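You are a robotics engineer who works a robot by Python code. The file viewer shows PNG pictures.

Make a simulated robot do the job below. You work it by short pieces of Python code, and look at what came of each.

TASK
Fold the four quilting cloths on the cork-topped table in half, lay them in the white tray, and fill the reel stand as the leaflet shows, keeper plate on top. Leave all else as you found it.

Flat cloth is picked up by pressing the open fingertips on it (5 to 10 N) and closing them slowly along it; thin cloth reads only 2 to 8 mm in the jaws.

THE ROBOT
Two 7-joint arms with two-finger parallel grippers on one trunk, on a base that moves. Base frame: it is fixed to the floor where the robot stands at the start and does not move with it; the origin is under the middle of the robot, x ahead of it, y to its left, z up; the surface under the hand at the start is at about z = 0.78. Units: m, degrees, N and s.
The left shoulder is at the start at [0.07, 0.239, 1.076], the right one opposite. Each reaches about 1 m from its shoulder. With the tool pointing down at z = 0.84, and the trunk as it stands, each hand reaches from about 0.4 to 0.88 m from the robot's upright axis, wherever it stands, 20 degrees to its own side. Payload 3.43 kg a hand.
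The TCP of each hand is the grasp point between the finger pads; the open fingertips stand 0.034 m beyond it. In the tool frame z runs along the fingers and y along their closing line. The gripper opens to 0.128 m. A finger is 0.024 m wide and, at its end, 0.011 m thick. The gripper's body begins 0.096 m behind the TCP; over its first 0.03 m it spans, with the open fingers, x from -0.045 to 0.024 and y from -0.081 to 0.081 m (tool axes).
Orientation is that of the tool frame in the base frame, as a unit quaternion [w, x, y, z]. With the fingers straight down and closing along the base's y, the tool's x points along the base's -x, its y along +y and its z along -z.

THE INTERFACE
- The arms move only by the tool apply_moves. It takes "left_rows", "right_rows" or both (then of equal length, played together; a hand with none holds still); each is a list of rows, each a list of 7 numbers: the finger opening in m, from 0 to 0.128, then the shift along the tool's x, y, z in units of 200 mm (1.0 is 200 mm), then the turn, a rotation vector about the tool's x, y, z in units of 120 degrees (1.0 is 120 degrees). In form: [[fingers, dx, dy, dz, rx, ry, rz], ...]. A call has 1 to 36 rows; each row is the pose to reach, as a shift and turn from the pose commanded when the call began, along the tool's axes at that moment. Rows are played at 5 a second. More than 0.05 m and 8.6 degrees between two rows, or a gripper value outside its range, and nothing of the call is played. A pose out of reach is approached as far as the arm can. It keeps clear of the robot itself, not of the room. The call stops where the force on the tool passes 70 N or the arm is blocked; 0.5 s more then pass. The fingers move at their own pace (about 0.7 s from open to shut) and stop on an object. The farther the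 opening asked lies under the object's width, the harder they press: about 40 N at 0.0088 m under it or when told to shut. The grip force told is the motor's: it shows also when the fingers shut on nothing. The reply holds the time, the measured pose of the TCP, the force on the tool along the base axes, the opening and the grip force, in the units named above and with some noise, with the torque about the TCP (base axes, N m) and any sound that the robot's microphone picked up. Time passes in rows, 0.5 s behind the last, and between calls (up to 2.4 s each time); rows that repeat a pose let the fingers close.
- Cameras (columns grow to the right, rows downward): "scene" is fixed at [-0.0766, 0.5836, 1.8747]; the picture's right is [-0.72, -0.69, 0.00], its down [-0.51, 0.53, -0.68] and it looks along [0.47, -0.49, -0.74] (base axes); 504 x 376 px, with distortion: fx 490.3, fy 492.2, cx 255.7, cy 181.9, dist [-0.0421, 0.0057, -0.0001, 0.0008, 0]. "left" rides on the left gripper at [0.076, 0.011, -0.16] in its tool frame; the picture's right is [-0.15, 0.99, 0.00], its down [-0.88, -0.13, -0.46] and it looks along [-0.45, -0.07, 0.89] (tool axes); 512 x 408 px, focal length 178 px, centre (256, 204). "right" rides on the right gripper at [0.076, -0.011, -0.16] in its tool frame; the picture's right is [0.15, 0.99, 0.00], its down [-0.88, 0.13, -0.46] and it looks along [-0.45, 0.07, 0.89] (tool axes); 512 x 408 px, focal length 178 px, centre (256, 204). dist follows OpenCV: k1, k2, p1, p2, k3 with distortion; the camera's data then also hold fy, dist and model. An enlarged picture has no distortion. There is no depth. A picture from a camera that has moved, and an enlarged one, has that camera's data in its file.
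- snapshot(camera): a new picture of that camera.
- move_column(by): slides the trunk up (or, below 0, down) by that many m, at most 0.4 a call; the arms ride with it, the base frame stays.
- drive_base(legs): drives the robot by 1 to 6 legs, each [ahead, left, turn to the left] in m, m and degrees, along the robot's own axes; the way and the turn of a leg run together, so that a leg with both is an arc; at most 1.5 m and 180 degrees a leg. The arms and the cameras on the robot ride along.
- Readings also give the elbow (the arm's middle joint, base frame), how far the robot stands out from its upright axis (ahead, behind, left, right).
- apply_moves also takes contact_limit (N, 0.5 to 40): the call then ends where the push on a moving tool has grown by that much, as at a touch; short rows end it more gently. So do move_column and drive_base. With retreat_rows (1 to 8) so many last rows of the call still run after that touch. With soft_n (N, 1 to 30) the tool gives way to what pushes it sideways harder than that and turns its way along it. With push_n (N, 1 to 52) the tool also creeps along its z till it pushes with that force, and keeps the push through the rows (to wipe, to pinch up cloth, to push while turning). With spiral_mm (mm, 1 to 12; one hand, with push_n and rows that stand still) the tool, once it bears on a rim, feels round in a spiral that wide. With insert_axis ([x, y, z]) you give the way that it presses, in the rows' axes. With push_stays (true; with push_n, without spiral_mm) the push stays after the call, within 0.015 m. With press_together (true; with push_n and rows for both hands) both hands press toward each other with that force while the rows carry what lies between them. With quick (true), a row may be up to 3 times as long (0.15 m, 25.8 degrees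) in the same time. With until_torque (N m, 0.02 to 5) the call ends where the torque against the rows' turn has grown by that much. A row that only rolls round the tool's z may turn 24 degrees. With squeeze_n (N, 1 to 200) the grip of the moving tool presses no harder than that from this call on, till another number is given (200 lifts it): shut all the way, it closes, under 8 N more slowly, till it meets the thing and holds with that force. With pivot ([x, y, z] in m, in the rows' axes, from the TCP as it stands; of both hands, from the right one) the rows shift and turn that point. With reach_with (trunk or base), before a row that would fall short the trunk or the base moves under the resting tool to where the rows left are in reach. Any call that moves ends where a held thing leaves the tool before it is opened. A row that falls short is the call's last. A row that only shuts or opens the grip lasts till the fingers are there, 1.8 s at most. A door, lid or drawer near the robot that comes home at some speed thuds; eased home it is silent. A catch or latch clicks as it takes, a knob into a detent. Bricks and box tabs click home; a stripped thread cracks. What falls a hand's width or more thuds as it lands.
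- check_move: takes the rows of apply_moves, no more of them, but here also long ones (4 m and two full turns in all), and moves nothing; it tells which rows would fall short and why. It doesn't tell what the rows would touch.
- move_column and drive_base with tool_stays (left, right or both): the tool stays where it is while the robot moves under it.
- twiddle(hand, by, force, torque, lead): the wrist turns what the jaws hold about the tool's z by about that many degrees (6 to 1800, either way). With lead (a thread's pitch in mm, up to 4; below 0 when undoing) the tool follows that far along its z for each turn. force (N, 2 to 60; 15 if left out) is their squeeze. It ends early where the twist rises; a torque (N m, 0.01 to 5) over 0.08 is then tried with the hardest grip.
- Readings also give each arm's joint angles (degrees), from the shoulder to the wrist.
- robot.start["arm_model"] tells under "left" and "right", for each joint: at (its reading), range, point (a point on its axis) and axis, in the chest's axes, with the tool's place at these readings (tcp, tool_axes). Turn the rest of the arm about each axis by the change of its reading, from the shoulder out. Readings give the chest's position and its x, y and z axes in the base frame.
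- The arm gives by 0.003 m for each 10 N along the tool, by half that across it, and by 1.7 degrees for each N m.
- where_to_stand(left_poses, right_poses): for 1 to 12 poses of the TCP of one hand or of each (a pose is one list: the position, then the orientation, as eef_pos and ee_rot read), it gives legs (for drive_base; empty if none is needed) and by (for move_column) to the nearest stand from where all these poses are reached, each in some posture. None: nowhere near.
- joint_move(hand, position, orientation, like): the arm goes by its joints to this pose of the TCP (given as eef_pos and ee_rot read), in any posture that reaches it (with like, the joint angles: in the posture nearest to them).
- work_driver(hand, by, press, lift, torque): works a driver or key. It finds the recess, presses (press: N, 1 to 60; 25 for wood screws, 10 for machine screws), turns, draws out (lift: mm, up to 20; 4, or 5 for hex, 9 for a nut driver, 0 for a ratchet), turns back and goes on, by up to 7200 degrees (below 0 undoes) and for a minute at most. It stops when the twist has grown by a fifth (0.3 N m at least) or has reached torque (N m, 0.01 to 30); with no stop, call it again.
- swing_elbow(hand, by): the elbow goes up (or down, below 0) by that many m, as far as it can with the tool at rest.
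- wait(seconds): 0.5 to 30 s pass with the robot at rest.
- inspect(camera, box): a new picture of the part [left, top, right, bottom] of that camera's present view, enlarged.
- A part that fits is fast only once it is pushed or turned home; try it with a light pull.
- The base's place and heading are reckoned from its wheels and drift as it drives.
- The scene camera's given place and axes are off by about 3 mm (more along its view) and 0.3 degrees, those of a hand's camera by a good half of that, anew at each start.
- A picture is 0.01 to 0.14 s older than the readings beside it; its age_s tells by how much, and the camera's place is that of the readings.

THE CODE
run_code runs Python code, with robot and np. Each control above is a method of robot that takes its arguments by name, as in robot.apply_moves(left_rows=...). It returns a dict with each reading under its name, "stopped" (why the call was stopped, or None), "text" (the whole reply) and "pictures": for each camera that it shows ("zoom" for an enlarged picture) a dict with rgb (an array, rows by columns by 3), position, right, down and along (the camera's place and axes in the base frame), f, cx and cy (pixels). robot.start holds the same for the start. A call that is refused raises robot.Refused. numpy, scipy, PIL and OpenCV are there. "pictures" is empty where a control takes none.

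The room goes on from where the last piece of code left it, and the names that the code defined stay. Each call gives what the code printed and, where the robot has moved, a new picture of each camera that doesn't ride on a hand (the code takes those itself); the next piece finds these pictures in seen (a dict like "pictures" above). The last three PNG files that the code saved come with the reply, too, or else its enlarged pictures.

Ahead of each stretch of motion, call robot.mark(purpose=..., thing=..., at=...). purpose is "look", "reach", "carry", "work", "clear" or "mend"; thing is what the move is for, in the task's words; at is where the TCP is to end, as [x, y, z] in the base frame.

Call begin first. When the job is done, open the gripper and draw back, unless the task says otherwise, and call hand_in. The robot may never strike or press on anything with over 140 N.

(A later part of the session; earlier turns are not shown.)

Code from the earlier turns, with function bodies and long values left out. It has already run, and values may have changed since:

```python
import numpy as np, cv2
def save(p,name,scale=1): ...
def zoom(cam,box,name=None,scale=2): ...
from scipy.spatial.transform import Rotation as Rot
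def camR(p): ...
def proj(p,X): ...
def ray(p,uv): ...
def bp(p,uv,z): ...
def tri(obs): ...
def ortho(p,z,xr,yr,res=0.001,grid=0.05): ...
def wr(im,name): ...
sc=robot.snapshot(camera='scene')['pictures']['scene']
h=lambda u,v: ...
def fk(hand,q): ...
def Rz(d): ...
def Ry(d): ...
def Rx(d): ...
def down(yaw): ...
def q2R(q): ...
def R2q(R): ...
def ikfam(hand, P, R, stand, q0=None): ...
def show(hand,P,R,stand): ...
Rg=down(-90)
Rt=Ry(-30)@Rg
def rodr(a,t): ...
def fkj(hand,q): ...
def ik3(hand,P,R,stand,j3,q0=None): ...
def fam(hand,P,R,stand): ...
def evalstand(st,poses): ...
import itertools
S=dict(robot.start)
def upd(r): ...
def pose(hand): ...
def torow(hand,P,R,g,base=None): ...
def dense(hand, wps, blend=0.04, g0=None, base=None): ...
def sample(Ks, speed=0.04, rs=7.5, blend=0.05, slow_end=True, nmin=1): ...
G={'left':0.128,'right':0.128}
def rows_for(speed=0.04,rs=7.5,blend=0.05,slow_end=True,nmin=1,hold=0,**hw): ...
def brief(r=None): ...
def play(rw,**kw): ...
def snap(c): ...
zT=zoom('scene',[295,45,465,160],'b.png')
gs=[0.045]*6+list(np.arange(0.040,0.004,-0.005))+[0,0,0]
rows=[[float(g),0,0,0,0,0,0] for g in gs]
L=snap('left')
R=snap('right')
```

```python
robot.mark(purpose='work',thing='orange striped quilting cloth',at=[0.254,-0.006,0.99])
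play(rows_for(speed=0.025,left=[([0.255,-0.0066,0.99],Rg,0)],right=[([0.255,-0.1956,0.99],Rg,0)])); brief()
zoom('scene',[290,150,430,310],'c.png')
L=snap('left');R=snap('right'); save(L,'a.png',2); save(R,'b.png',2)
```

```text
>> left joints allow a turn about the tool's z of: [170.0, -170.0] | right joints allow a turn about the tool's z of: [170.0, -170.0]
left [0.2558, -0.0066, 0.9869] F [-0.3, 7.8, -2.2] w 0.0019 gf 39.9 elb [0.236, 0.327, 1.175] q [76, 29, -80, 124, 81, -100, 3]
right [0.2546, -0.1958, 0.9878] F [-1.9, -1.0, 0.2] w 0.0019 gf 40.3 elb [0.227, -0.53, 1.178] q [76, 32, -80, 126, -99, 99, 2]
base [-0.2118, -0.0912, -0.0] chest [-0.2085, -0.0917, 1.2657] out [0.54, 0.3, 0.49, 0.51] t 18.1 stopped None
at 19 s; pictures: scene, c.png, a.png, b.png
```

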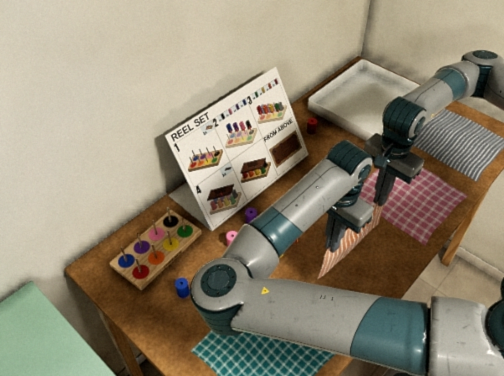

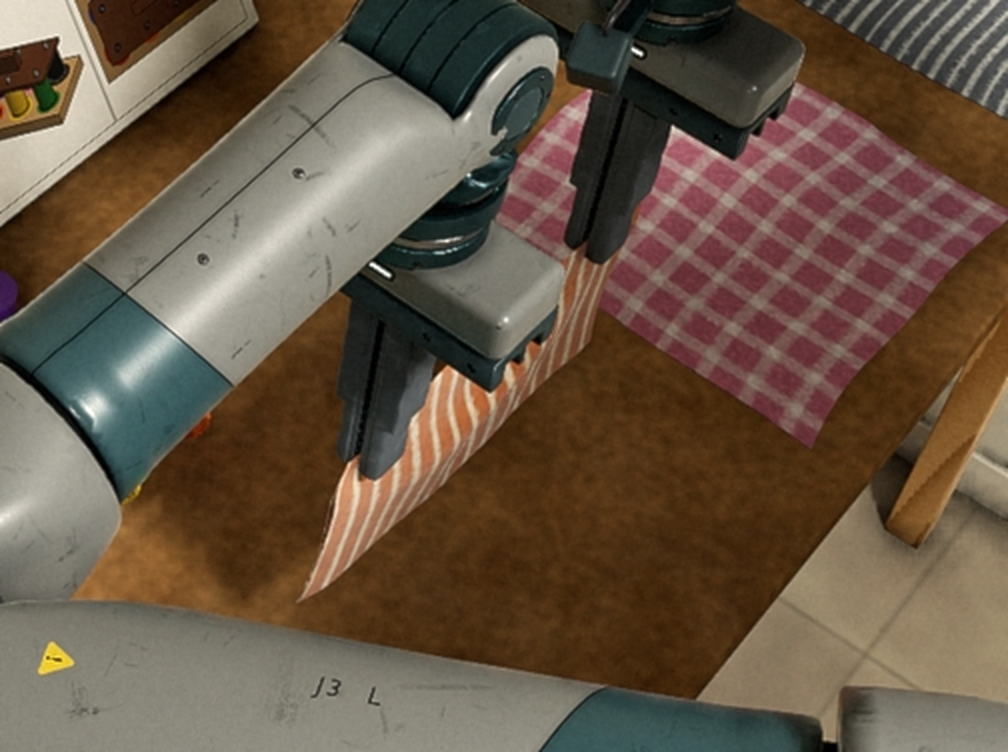

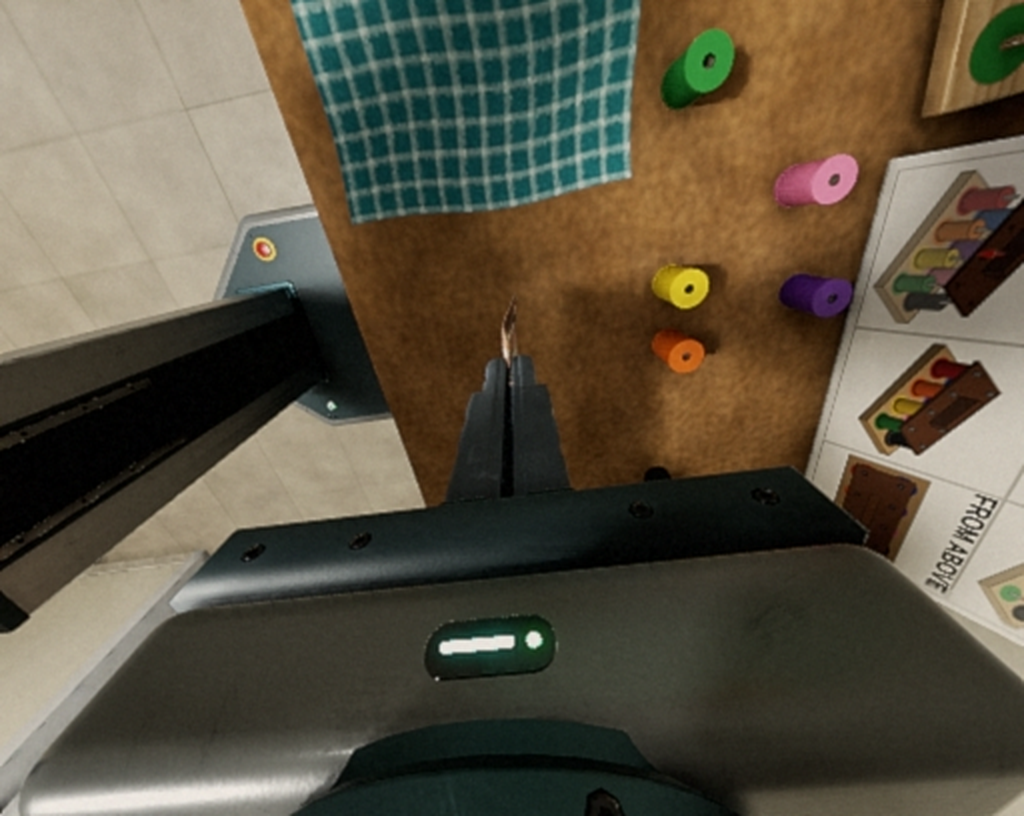

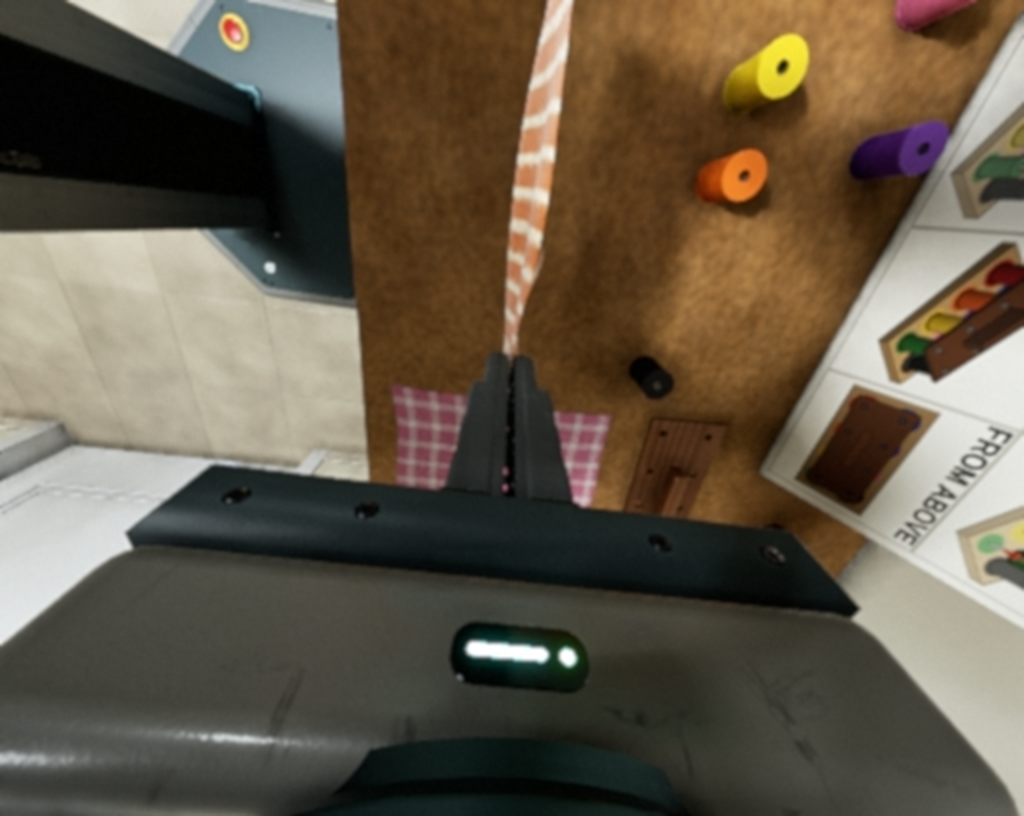

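```python
print('estop',tri([(L,h(264,249)),(R,h(233,31))]),'lamp',tri([(L,h(331,406)),(R,h(270,268))]))
print('col foot',tri([(L,h(296,287)),(R,h(258,92))]))
print('base edge',bp(L,h(385,417),0.25),bp(L,h(310,206),0.25))
def toolP(tip,R): return np.array(tip)-0.034*R[:,2]
def elb(hand,P,R,st,j3s=(-88,-75)):
    o=[ik3(hand,P,R,st,j) for j in j3s]
    if any(s is None for s in o): return None
    return min(s[1][1] for s in o),max(s[2] for s in o),o[-1][0]
for st in itertools.product((-0.02,-0.06),(-0.2,-0.25,-0.3),(-20,-25,-30,-35),(1.266,)):
    out=[]
    for tip in ([0.725,0,0.89],[0.62,0,0.797],[0.49,0,0.80],[0.47,0,0.9]):
        a=elb('left',toolP(np.add(tip,[0,-0.605,0]),Rt),Rt,st); b=elb('right',toolP(np.add(tip,[0,-0.795,0]),Rt),Rt,st)
        out.append(None if a is None or b is None else (round(float(b[0]),2),int(a[1]),int(b[1])))
    print(st,out)
```

```text
estop (array([-0.28391282,  0.10873094,  0.28553345]), [0.0003, 0.0003]) lamp (array([-0.28418261, -0.28484907,  0.28165007]), [0.0011, 0.0011])
col foot (array([-0.23402887,  0.02388481,  0.31483543]), [0.0036, 0.0036])
base edge [-0.16615957 -0.35423111  0.25      ] [-0.16684295  0.17650837  0.25      ]
(-0.02, -0.2, -20, 1.266) [None, (-0.8, 2, 58), (-0.85, 4, 46), (-0.87, 5, 40)]
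(-0.02, -0.2, -25, 1.266) [(-0.7, 7, 30), (-0.79, 11, 57), (-0.84, 10, 47), (-0.86, 11, 43)]
(-0.02, -0.2, -30, 1.266) [None, (-0.76, 19, 48), (-0.83, 16, 49), (-0.85, 10, 47)]
(-0.02, -0.2, -35, 1.266) [None, (-0.74, 26, 40), (-0.82, 16, 51), (-0.84, 8, 52)]
(-0.02, -0.25, -20, 1.266) [(-0.8, 11, 51), (-0.85, 13, 49), (-0.9, 12, 38), (-0.92, 9, 33)]
(-0.02, -0.25, -25, 1.266) [(-0.77, 20, 42), (-0.83, 20, 51), (-0.89, 15, 39), (-0.91, 7, 37)]
(-0.02, -0.25, -30, 1.266) [(-0.73, 28, 31), (-0.81, 27, 49), (-0.88, 14, 41), (-0.9, 6, 41)]
(-0.02, -0.25, -35, 1.266) [None, (-0.79, 26, 40), (-0.86, 12, 43), (-0.89, 5, 45)]
(-0.02, -0.3, -20, 1.266) [(-0.84, 21, 51), (-0.89, 21, 42), (-0.94, 13, 31), (-0.96, 5, 28)]
(-0.02, -0.3, -25, 1.266) [(-0.82, 28, 42), (-0.88, 27, 44), (-0.93, 12, 33), (-0.95, 4, 31)]
(-0.02, -0.3, -30, 1.266) [(-0.79, 30, 33), (-0.86, 25, 46), (-0.92, 11, 35), (-0.94, 3, 35)]
(-0.02, -0.3, -35, 1.266) [(-0.75, 29, 22), (-0.84, 24, 40), (-0.91, 9, 37), (-0.93, 2, 40)]
(-0.06, -0.2, -20, 1.266) [None, (-0.78, -2, 55), (-0.84, 5, 49), (-0.86, 6, 46)]
(-0.06, -0.2, -25, 1.266) [None, (-0.75, 9, 47), (-0.83, 11, 50), (-0.85, 12, 50)]
(-0.06, -0.2, -30, 1.266) [None, (-0.72, 18, 37), (-0.82, 18, 52), (-0.84, 13, 54)]
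(-0.06, -0.2, -35, 1.266) [None, (-0.67, 26, 21), (-0.8, 20, 54), (-0.83, 12, 56)]
(-0.06, -0.25, -20, 1.266) [(-0.75, 2, 34), (-0.82, 11, 54), (-0.89, 13, 41), (-0.91, 13, 40)]
(-0.06, -0.25, -25, 1.266) [(-0.68, 16, 13), (-0.8, 19, 50), (-0.88, 19, 43), (-0.9, 11, 44)]
(-0.06, -0.25, -30, 1.266) [None, (-0.78, 27, 42), (-0.86, 18, 44), (-0.89, 10, 48)]
(-0.06, -0.25, -35, 1.266) [None, (-0.75, 31, 32), (-0.85, 16, 46), (-0.87, 9, 50)]
(-0.06, -0.3, -20, 1.266) [(-0.8, 18, 43), (-0.87, 20, 47), (-0.93, 18, 34), (-0.95, 10, 34)]
(-0.06, -0.3, -25, 1.266) [(-0.76, 27, 33), (-0.85, 27, 49), (-0.92, 16, 36), (-0.94, 8, 38)]
(-0.06, -0.3, -30, 1.266) [None, (-0.83, 30, 41), (-0.91, 15, 38), (-0.93, 7, 42)]
(-0.06, -0.3, -35, 1.266) [None, (-0.8, 28, 33), (-0.89, 14, 40), (-0.92, 6, 45)]
at 19 s; pictures: none, as the robot has not moved
```

```python
o,d=ray(sc,(161,134)); top=o+d*(0.07-o[1])/d[1]; print('leaflet top left',top.round(3), bp(sc,(276,67),top[2]).round(3))
def leg(x,y,hd):
    x0,y0,h0=S['robot x, y, heading']; th=np.radians(hd-h0)
    D=(Rz(-h0)@np.array([x-x0,y-y0,0]))
    D=Rz(-np.degrees(th)/2)@D/np.sinc(th/2/np.pi)
    return [float(D[0]),float(D[1]),float(hd-h0)]
def drive(x,y,hd,**kw):
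    r=upd(robot.drive_base(legs=[leg(x,y,hd)],**kw)); 
    ex=[l for l in r['text'].split('\n') if not any(l.startswith(s) for s in('clock','left_','right_','trunk travel','robot x','stands out','chest ','left joints','right joints'))]
    if ex: print('>>',ex)
    return r
if top[2]<1.08:
    robot.mark(purpose='carry',thing='folded orange cloth to the white tray',at=[0.6,-0.59,0.83])
    drive(0.0,-0.19,-28); brief()
    L=snap('left');R=snap('right'); save(L,'a.png',2); save(R,'b.png',2)
```

```text
leaflet top left [0.759 0.07  1.024] [ 0.745 -0.358  1.024]
left [0.4485, -0.3389, 0.986] F [3.5, 6.5, -1.5] w 0.0019 gf 39.4 elb [0.588, -0.036, 1.174] q [76, 29, -80, 123, 81, -100, 3]
right [0.3581, -0.5051, 0.9871] F [-1.7, 1.4, 0.3] w 0.0019 gf 40.3 elb [0.175, -0.786, 1.178] q [76, 32, -80, 125, -99, 99, 1]
base [-0.0092, -0.1897, -28.1] chest [-0.0004, -0.1943, 1.2657] out [0.54, 0.3, 0.49, 0.51] t 21.2 stopped None
at 21 s; pictures: scene, a.png, b.png
```

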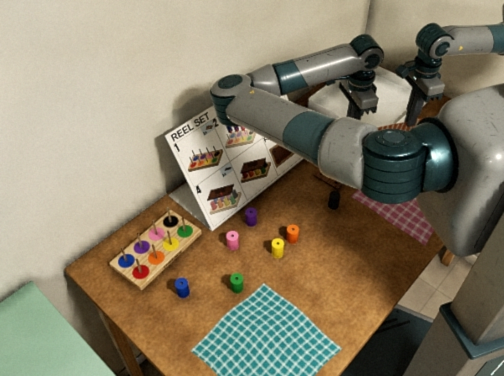

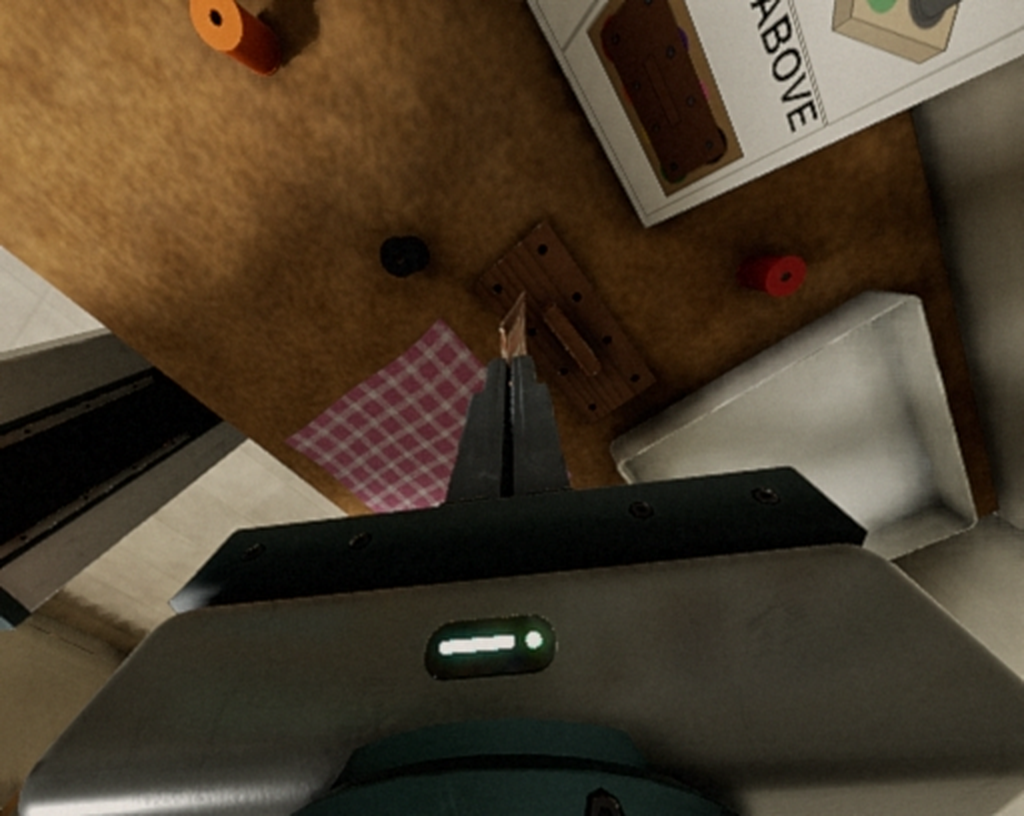

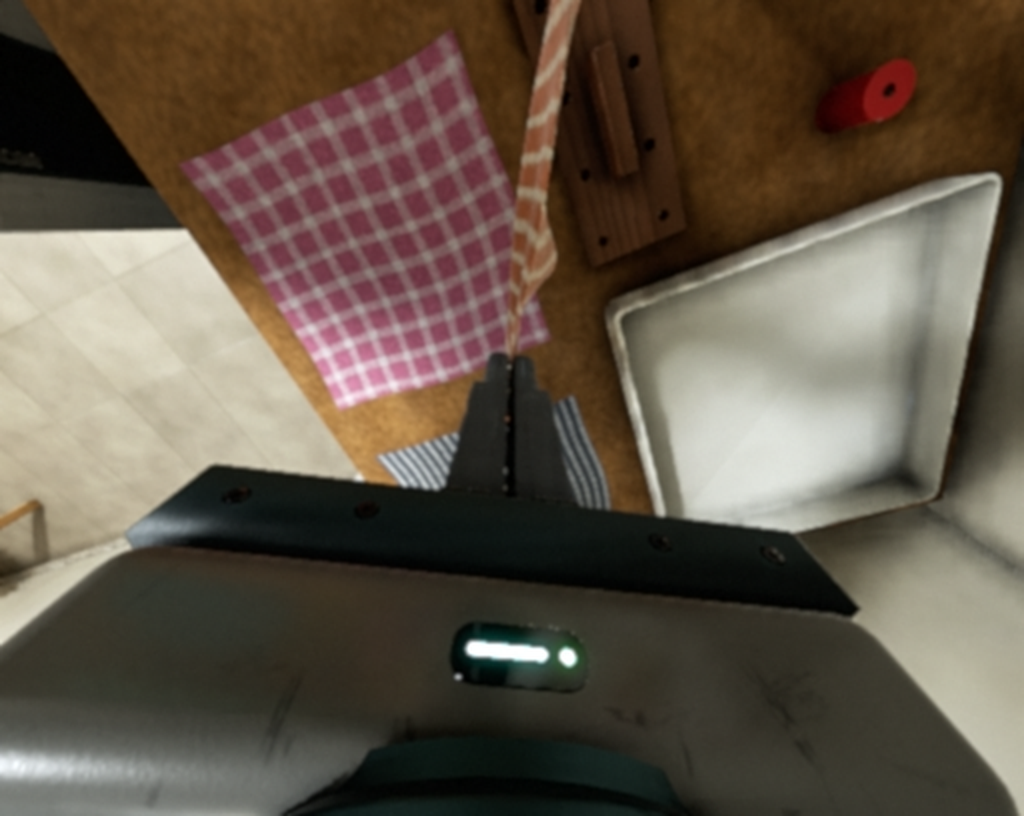

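```python
print('far-left rim',tri([(L,h(920,297)),(R,h(1001,173))]))
print('far-right rim',tri([(L,h(975,526)),(R,h(941,499))]))
print('near-left rim',tri([(L,h(615,463)),(R,h(613,316))]))
print('red',tri([(L,h(787,276)),(R,h(890,90))]))
print('pink corners',tri([(L,h(441,319)),(R,h(451,31))]),tri([(L,h(286,441)),(R,h(182,163))]))
print([bp(R,h(*uv),0.781).round(3).tolist() for uv in ((451,31),(182,163),(339,409),(550,340),(575,396),(377,457))])
wr(np.hstack([ortho(R,0.825,(0.3,0.85),(-1.0,-0.4),0.001),ortho(L,0.825,(0.3,0.85),(-1.0,-0.4),0.001)]),'a.png')
wr(ortho(R,0.78,(0.05,0.85),(-1.05,-0.2),0.001),'b.png')
```

```text
far-left rim (array([ 0.73403678, -0.51980301,  0.8364665 ]), [0.0003, 0.0003])
far-right rim (array([ 0.74030154, -0.84419128,  0.83837001]), [0.0047, 0.0047])
near-left rim (array([ 0.44548083, -0.53129717,  0.81958126]), [0.0009, 0.0009])
red (array([ 0.6536064 , -0.44027545,  0.83265275]), [0.001, 0.001])
pink corners (array([ 0.38543   , -0.2981322 ,  0.78852213]), [0.0011, 0.0011]) (array([ 0.14148639, -0.29669418,  0.78858212]), [0.0006, 0.0006])
[[0.385, -0.295, 0.781], [0.136, -0.293, 0.781], [0.134, -0.542, 0.781], [0.386, -0.546, 0.781], [0.394, -0.618, 0.781], [0.142, -0.616, 0.781]]
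at 21 s; pictures: a.png, b.png
```

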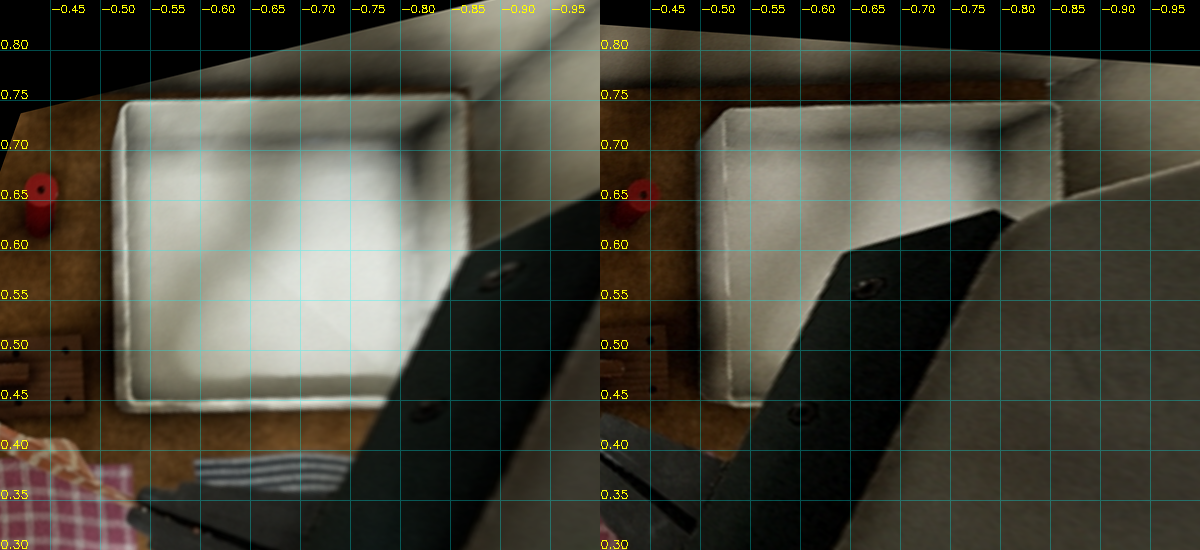

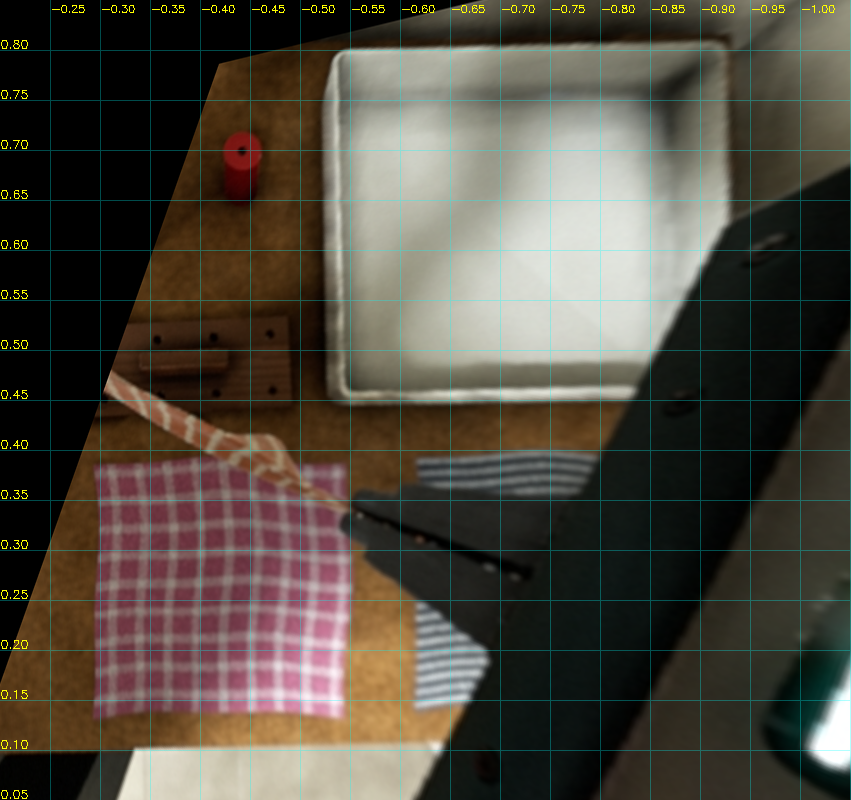

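```python
def barR(psi,tau): return Rz(psi)@Ry(-tau)@Rg
def bar_now():
    (pl,Rl),(pr,Rr)=pose('left'),pose('right')
    tl=pl+0.034*Rl[:,2]; tr=pr+0.034*Rr[:,2]
    Rm=Rot.from_matrix([Rl,Rr]).mean().as_matrix()
    return (tl+tr)/2,Rm,np.linalg.norm(tl-tr)
def bar_rows(wps,sep=None,speed=0.035,rs=5,blend=0.05,hold=0,slow_end=True,nmin=1):
    C,Rm,s0=bar_now(); sep=s0 if sep is None else sep
    K=dense('left',wps,g0=G['left'],base=(C,Rm))
    sm=sample({'b':K},speed,rs,blend,slow_end,nmin)['b']; sm=sm+[sm[-1]]*hold
    out={}
    for k,sg in(('left',1),('right',-1)):
        p0,R0_=pose(k); e=p0-(C+sg*sep/2*Rm[:,0]-0.034*Rm[:,2]); rows=[]
        for i,(P,R_,g) in enumerate(sm):
            f=max(0,1-(i+1)/max(1,0.7*len(sm)))
            rows.append(torow(k,P+sg*sep/2*R_[:,0]-0.034*R_[:,2]+f*e,R_,g))
        out[k+'_rows']=rows
    return out
def go(rw,**kw):
    c=robot.check_move(**rw)['text']
    if not c.startswith('every'):
        print('NOT PLAYED:',c); return None
    return play(rw,**kw)
_play=play
def play(rw,**kw):
    r=upd(robot.apply_moves(**rw,**kw))
    for k in('left','right'):
        if k+'_rows' in rw: G[k]=rw[k+'_rows'][-1][0]
    ex=[l for l in r['text'].split('\n') if not any(l.startswith(s) for s in('clock','left_','right_','trunk travel','robot x','stands out','chest ','left joints','right joints'))]
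    if ex: print('>>',' | '.join(ex))
    return r
print(bar_now())
robot.mark(purpose='carry',thing='folded orange cloth to the white tray',at=[0.6,-0.59,0.83])
go(bar_rows([([0.60,-0.665,0.975],barR(-4,22),0),([0.712,-0.685,0.925],barR(0,30),0)],sep=0.189,speed=0.032)); brief()
zoom('scene',[290,20,470,170],'c.png')
L=snap('left');R=snap('right'); save(L,'a.png',2); save(R,'b.png',2)
```

```text
(array([ 0.40328846, -0.42184831,  0.95255102]), array([[ 4.70588667e-01,  8.82352645e-01, -3.42145669e-04],
       [ 8.82344645e-01, -4.70582672e-01,  4.45817780e-03],
       [ 3.77267715e-03, -2.39985835e-03, -9.99990004e-01]]), np.float64(0.18928817484927615))
left [0.6942, -0.5907, 0.9546] F [2.7, 3.8, 0.6] w 0.0019 gf 40.3 elb [0.517, -0.254, 1.195] q [80, -2, -90, 56, 51, -84, -1]
right [0.6953, -0.7781, 0.9546] F [-1.9, 2.0, 0.5] w 0.0019 gf 40.7 elb [0.236, -0.735, 1.174] q [76, 21, -74, 50, -106, 60, -92]
base [-0.0092, -0.1896, -28.1] chest [-0.0001, -0.1953, 1.2656] out [0.92, 0.3, 0.3, 0.45] t 25.9 stopped None
at 27 s; pictures: scene, c.png, a.png, b.png
```

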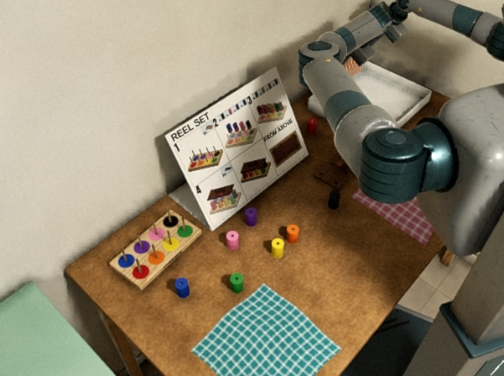

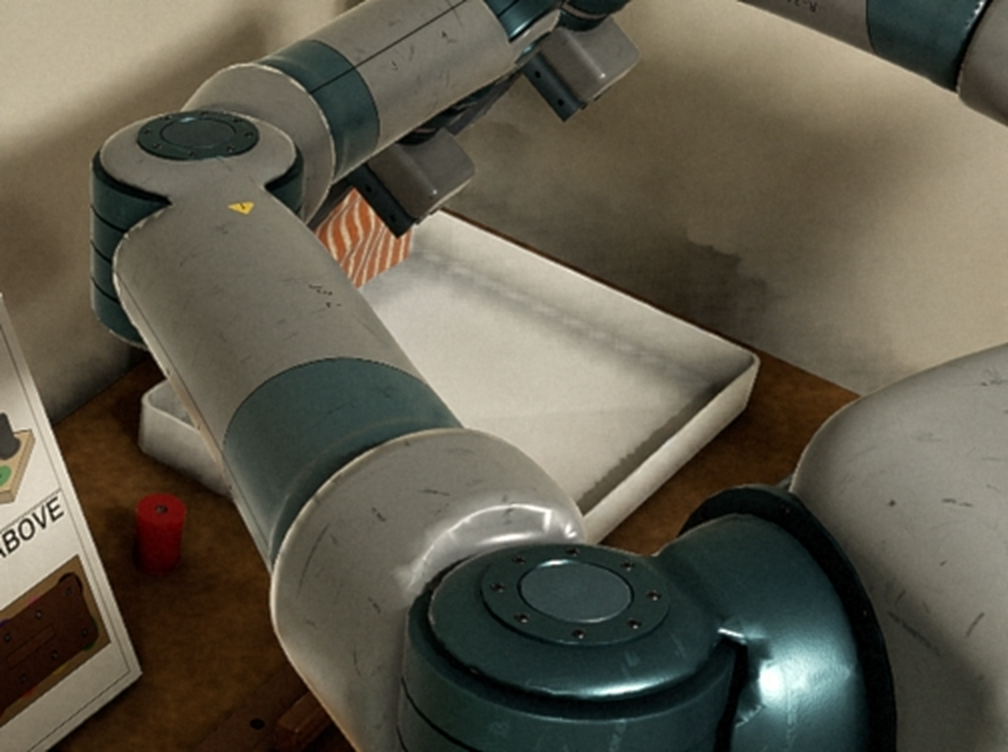

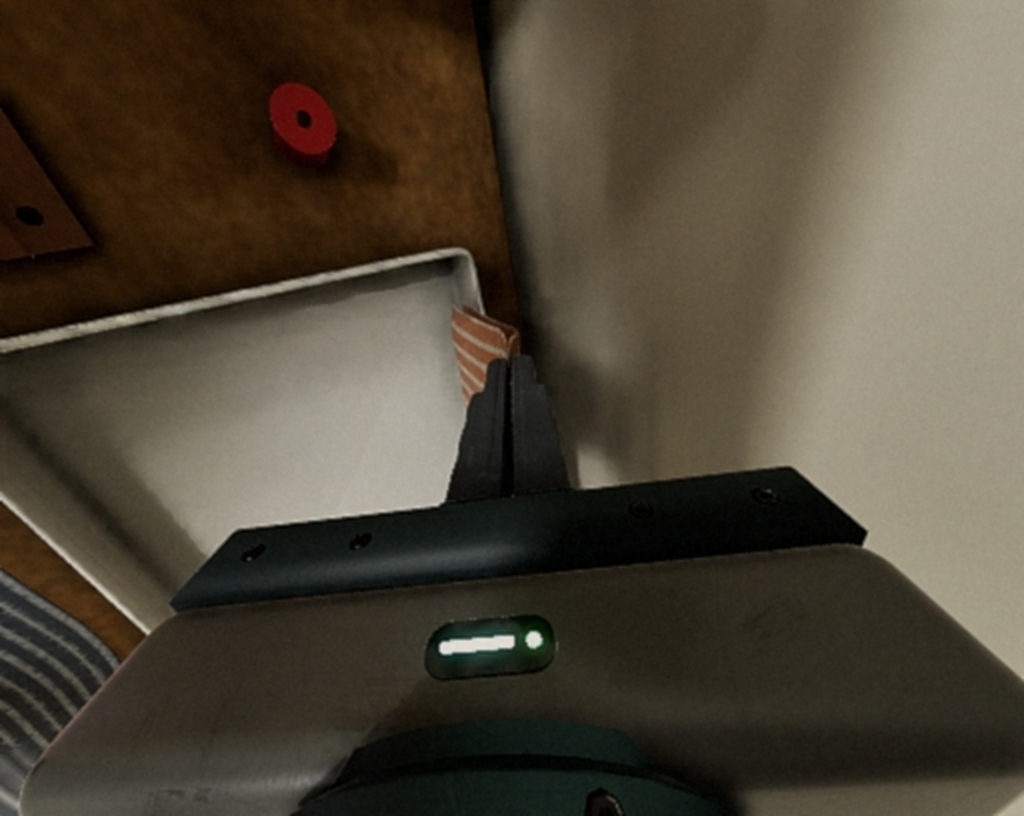

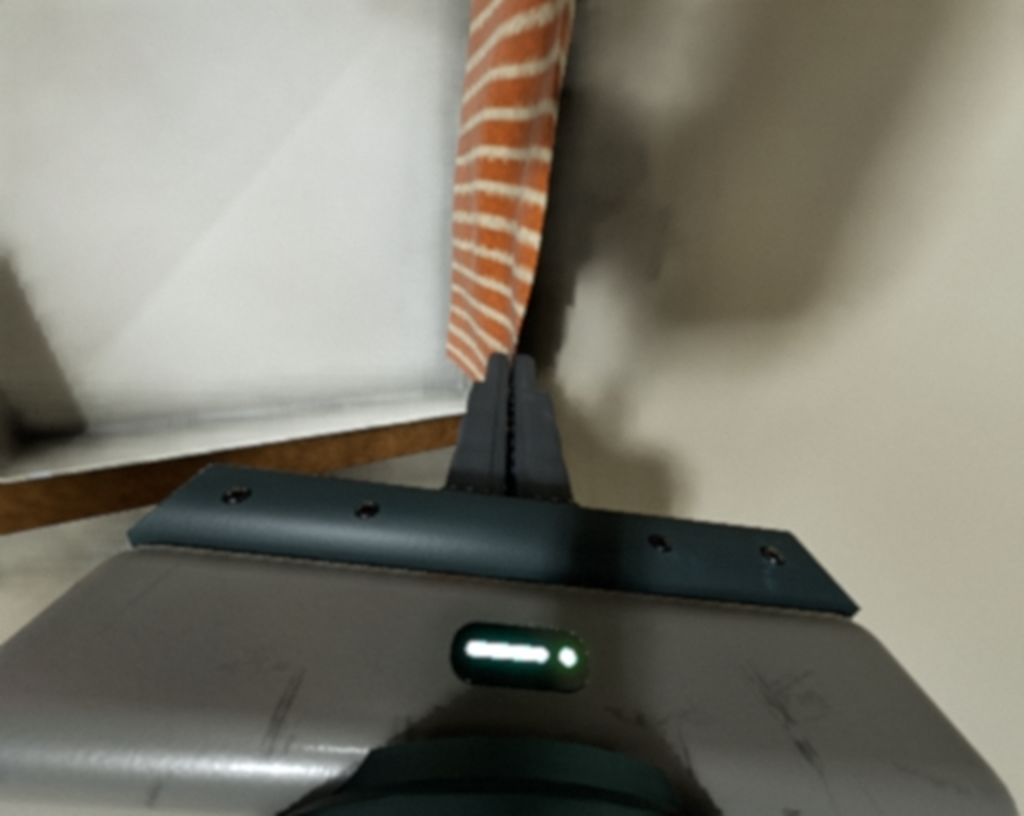

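```python
def bpy(p,uv,y):
    o,d=ray(p,uv); return o+d*(y-o[1])/d[1]
print(bpy(L,h(452,309),-0.562).round(3),bpy(R,h(447,355),-0.81).round(3))
go(bar_rows([([0.710,-0.685,0.898],barR(0,30),0),([0.607,-0.685,0.800],barR(0,32),0)],sep=0.189,speed=0.016,blend=0.015)); brief()
zoom('scene',[290,20,470,170],'c.png')
L=snap('left');R=snap('right'); save(L,'a.png',2); save(R,'b.png',2)
```

```text
[ 0.713 -0.562  0.839] [ 0.719 -0.81   0.808]
left [0.5888, -0.5906, 0.8292] F [2.1, 3.3, 0.4] w 0.0019 gf 39.9 elb [0.487, -0.26, 1.115] q [70, -5, -96, 64, 42, -84, 15]
right [0.5878, -0.7806, 0.8294] F [-1.2, 2.2, 1.9] w 0.0019 gf 40.3 elb [0.127, -0.786, 1.101] q [62, 35, -76, 72, -116, 48, -81]
base [-0.0092, -0.1896, -28.1] chest [-0.0012, -0.1956, 1.2656] out [0.83, 0.3, 0.3, 0.54] t 30.5 stopped None
at 31 s; pictures: scene, c.png, a.png, b.png
```

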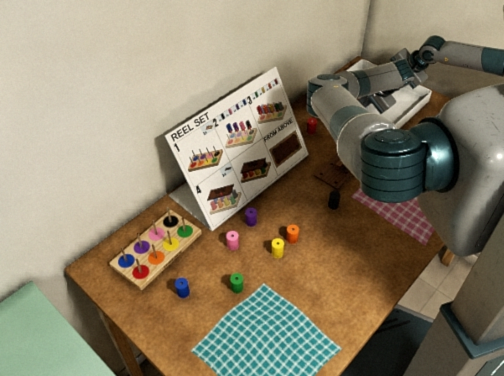

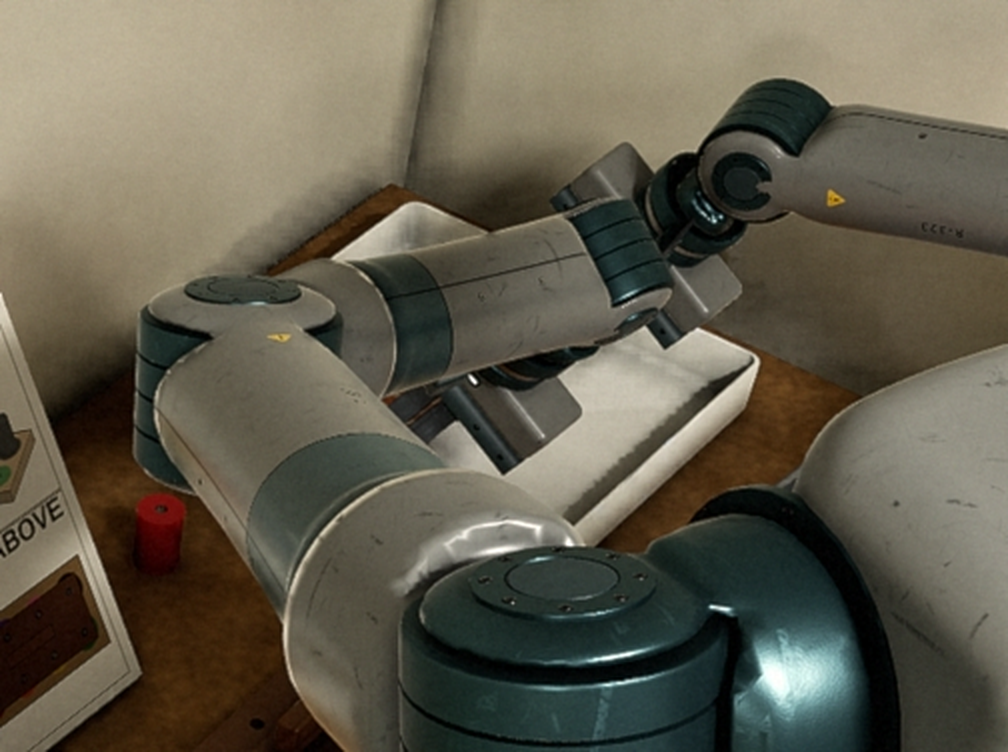

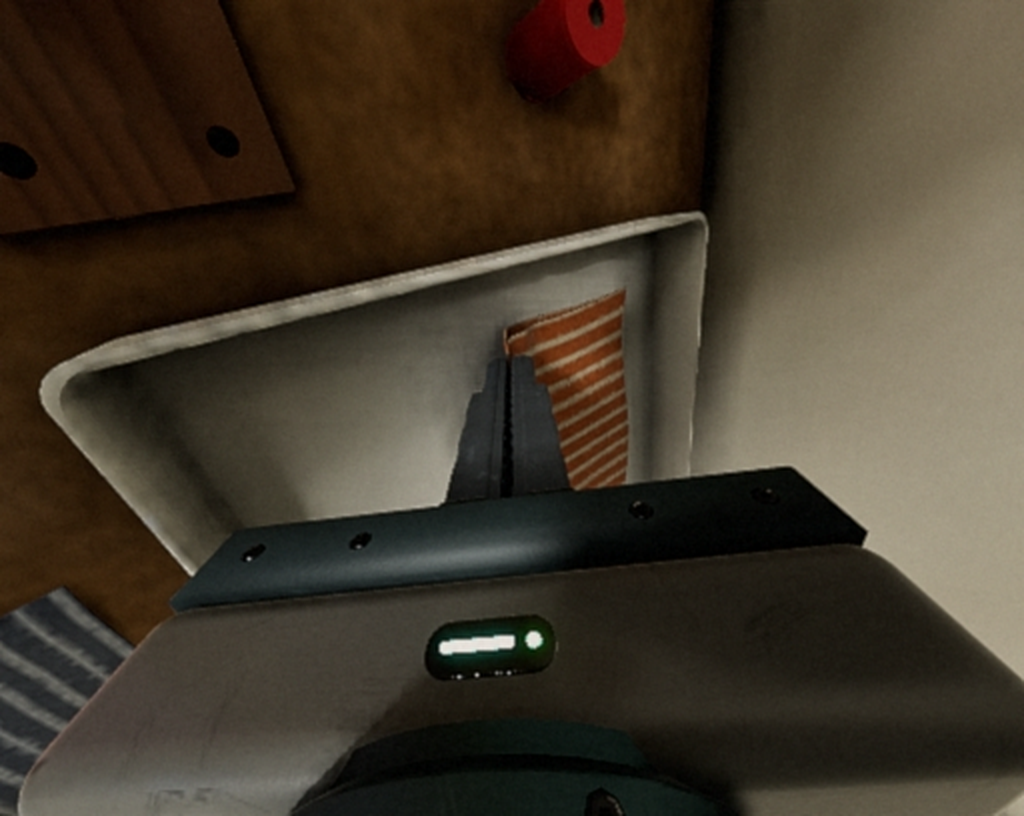

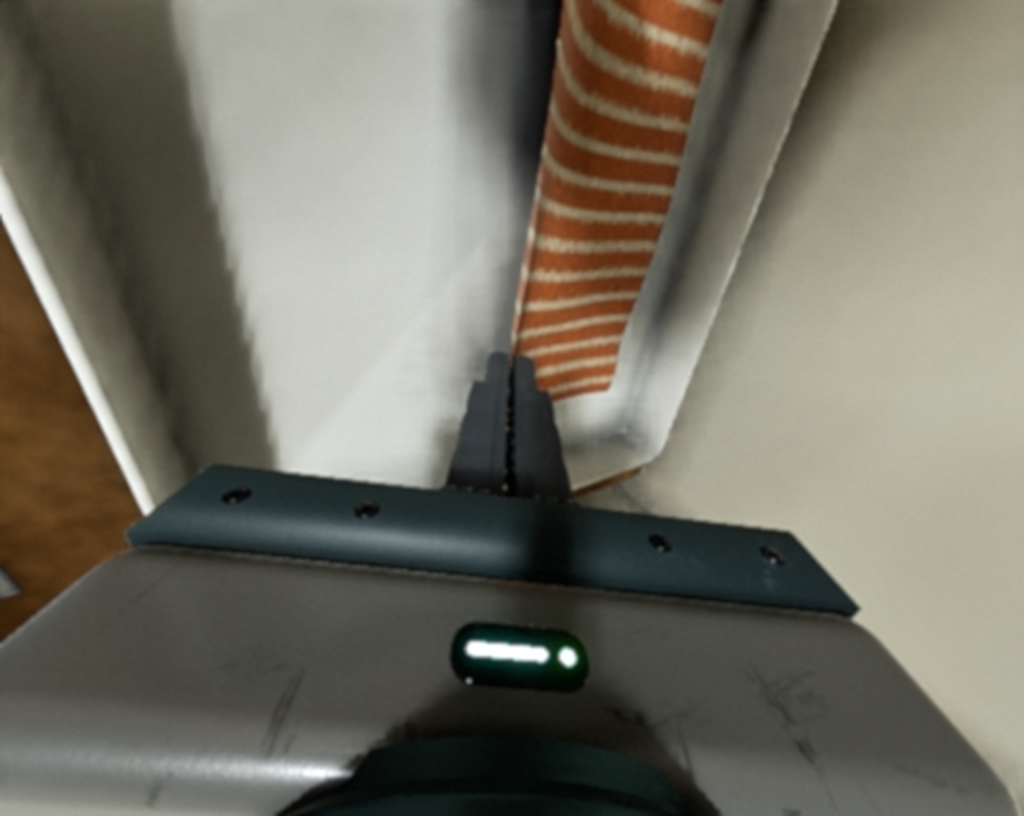

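```python
def release_rows(C2,R2,g2=0.045,gopen=0.016,back=0.035,speed=0.03):
    C,Rm,s=bar_now()
    pre={k+'_rows':[[gopen,0,0,0,0,0,0]]*3 for k in('left','right')}
    g=G['left']; G['left']=gopen
    rw=bar_rows([(C-back*Rm[:,2]+np.array([-0.006,0,0]),Rm,gopen+0.004),(C2,R2,g2)],sep=0.19,speed=speed,blend=0.02)
    G['left']=g
    return {k:pre[k]+rw[k] for k in rw}
robot.mark(purpose='clear',thing='folded orange cloth in the white tray',at=[0.55,-0.54,0.96])
go(release_rows([0.56,-0.64,0.93],barR(-8,15))); brief()
L=snap('left');R=snap('right'); save(L,'a.png',2); save(R,'b.png',2)
wr(np.hstack([ortho(R,0.787,(0.4,0.8),(-0.92,-0.48),0.0008),ortho(L,0.787,(0.4,0.8),(-0.92,-0.48),0.0008)]),'c.png')
```

```text
left [0.5635, -0.5443, 0.9626] F [3.5, 4.6, -1.4] w 0.0458 gf 0.0 elb [0.5479, -0.197, 1.18] q [78, 7, -84, 84, 62, -95, 5]
right [0.5397, -0.7326, 0.9635] F [-1.7, 0.1, 0.0] w 0.0458 gf 0.1 elb [0.149, -0.803, 1.183] q [76, 36, -77, 86, -109, 80, -62]
base [-0.0092, -0.1896, -28.1] chest [-0.0007, -0.195, 1.2656] out [0.78, 0.3, 0.32, 0.55] t 33.7 stopped None
at 34 s; pictures: scene, a.png, b.png, c.png
```

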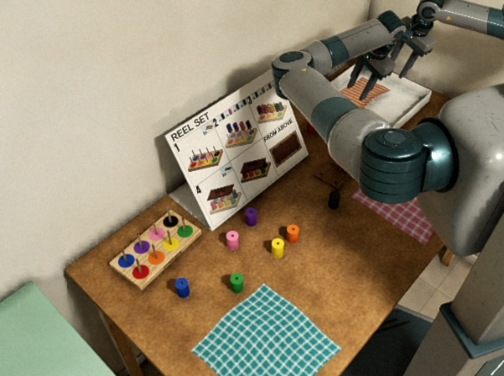

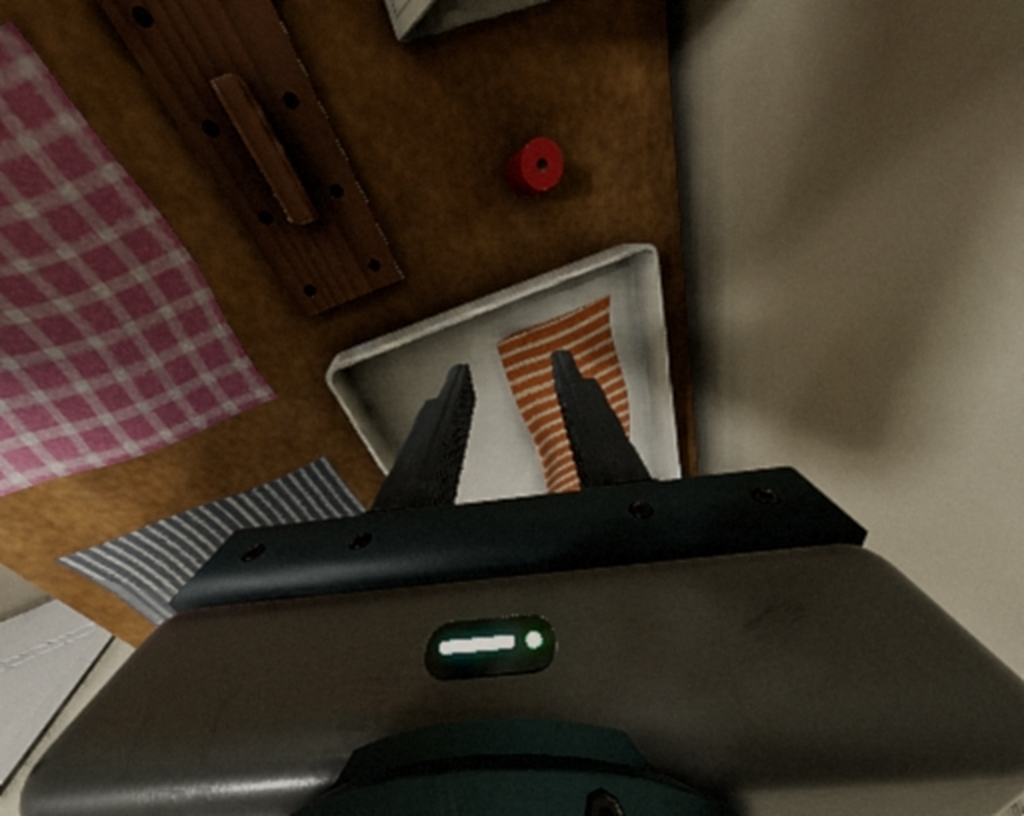

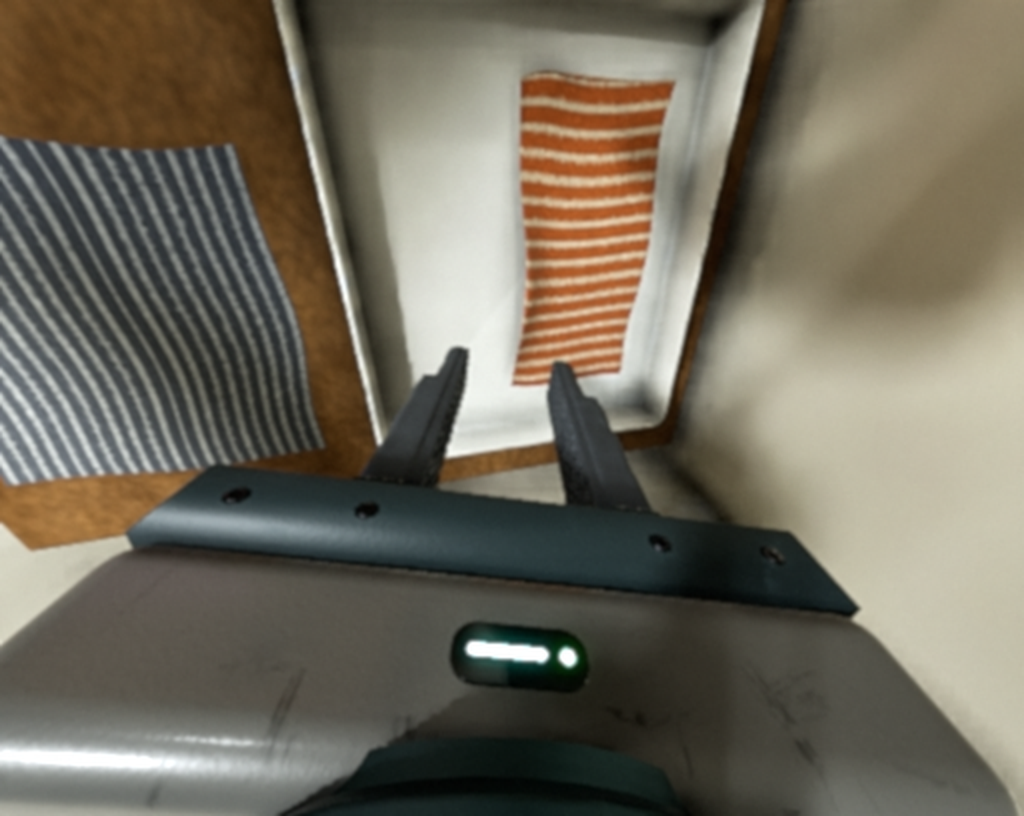

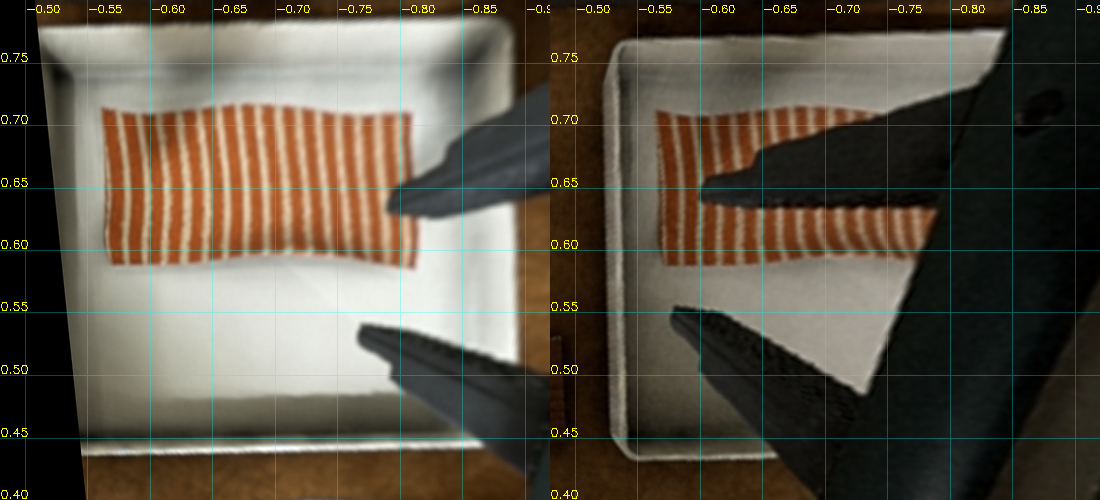

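```python
def via_stand(C,psi,st):
    x0,y0,h0=S['robot x, y, heading']
    rel=Rz(-st[2])@(np.array(C)-[st[0],st[1],0])
    return Rz(h0)@rel+[x0,y0,0], psi-st[2]+h0
st=(-0.2,0.0,10)
C,psi=via_stand([0.247,0.217,0.90],0,st); print(C,psi)
robot.mark(purpose='reach',thing='teal checked quilting cloth',at=[0.247,0.312,0.815])
if go(bar_rows([(C,barR(psi,0),0.045)],sep=0.19,speed=0.036,rs=6)):
    brief(); drive(*st); brief()
    L=snap('left');R=snap('right')
    wr(np.hstack([ortho(L,0.781,(0.05,0.5),(0.0,0.55),0.001),ortho(R,0.781,(0.05,0.5),(0.0,0.5),0.001)]),'c.png'); save(L,'a.png',2); save(R,'b.png',2)
```

```text
[ 0.47645674 -0.29465014  0.9       ] -38.1
left [0.5349, -0.219, 0.935] F [3.6, 7.6, -2.0] w 0.0458 gf 0.1 elb [0.569, 0.118, 1.177] q [72, 49, -83, 124, 77, -91, -26]
right [0.4187, -0.3684, 0.9331] F [-1.7, -1.0, 0.4] w 0.0458 gf 0.1 elb [0.274, -0.672, 1.129] q [71, 11, -84, 113, -107, 99, 19]
base [-0.0092, -0.1896, -28.1] chest [-0.0005, -0.1921, 1.2654] out [0.56, 0.3, 0.62, 0.36] t 37.5 stopped None
left [0.2447, 0.3062, 0.9353] F [-1.9, 7.6, -2.4] w 0.0458 gf 0.1 elb [0.064, 0.592, 1.177] q [72, 50, -83, 124, 77, -91, -26]
right [0.2454, 0.1169, 0.9335] F [-1.6, -1.3, -0.1] w 0.0458 gf 0.0 elb [0.32, -0.212, 1.129] q [71, 11, -84, 113, -107, 99, 19]
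base [-0.1949, -0.0051, 9.9] chest [-0.1931, -0.0032, 1.2655] out [0.56, 0.3, 0.62, 0.36] t 40.1 stopped None
at 40 s; pictures: scene, c.png, a.png, b.png
```

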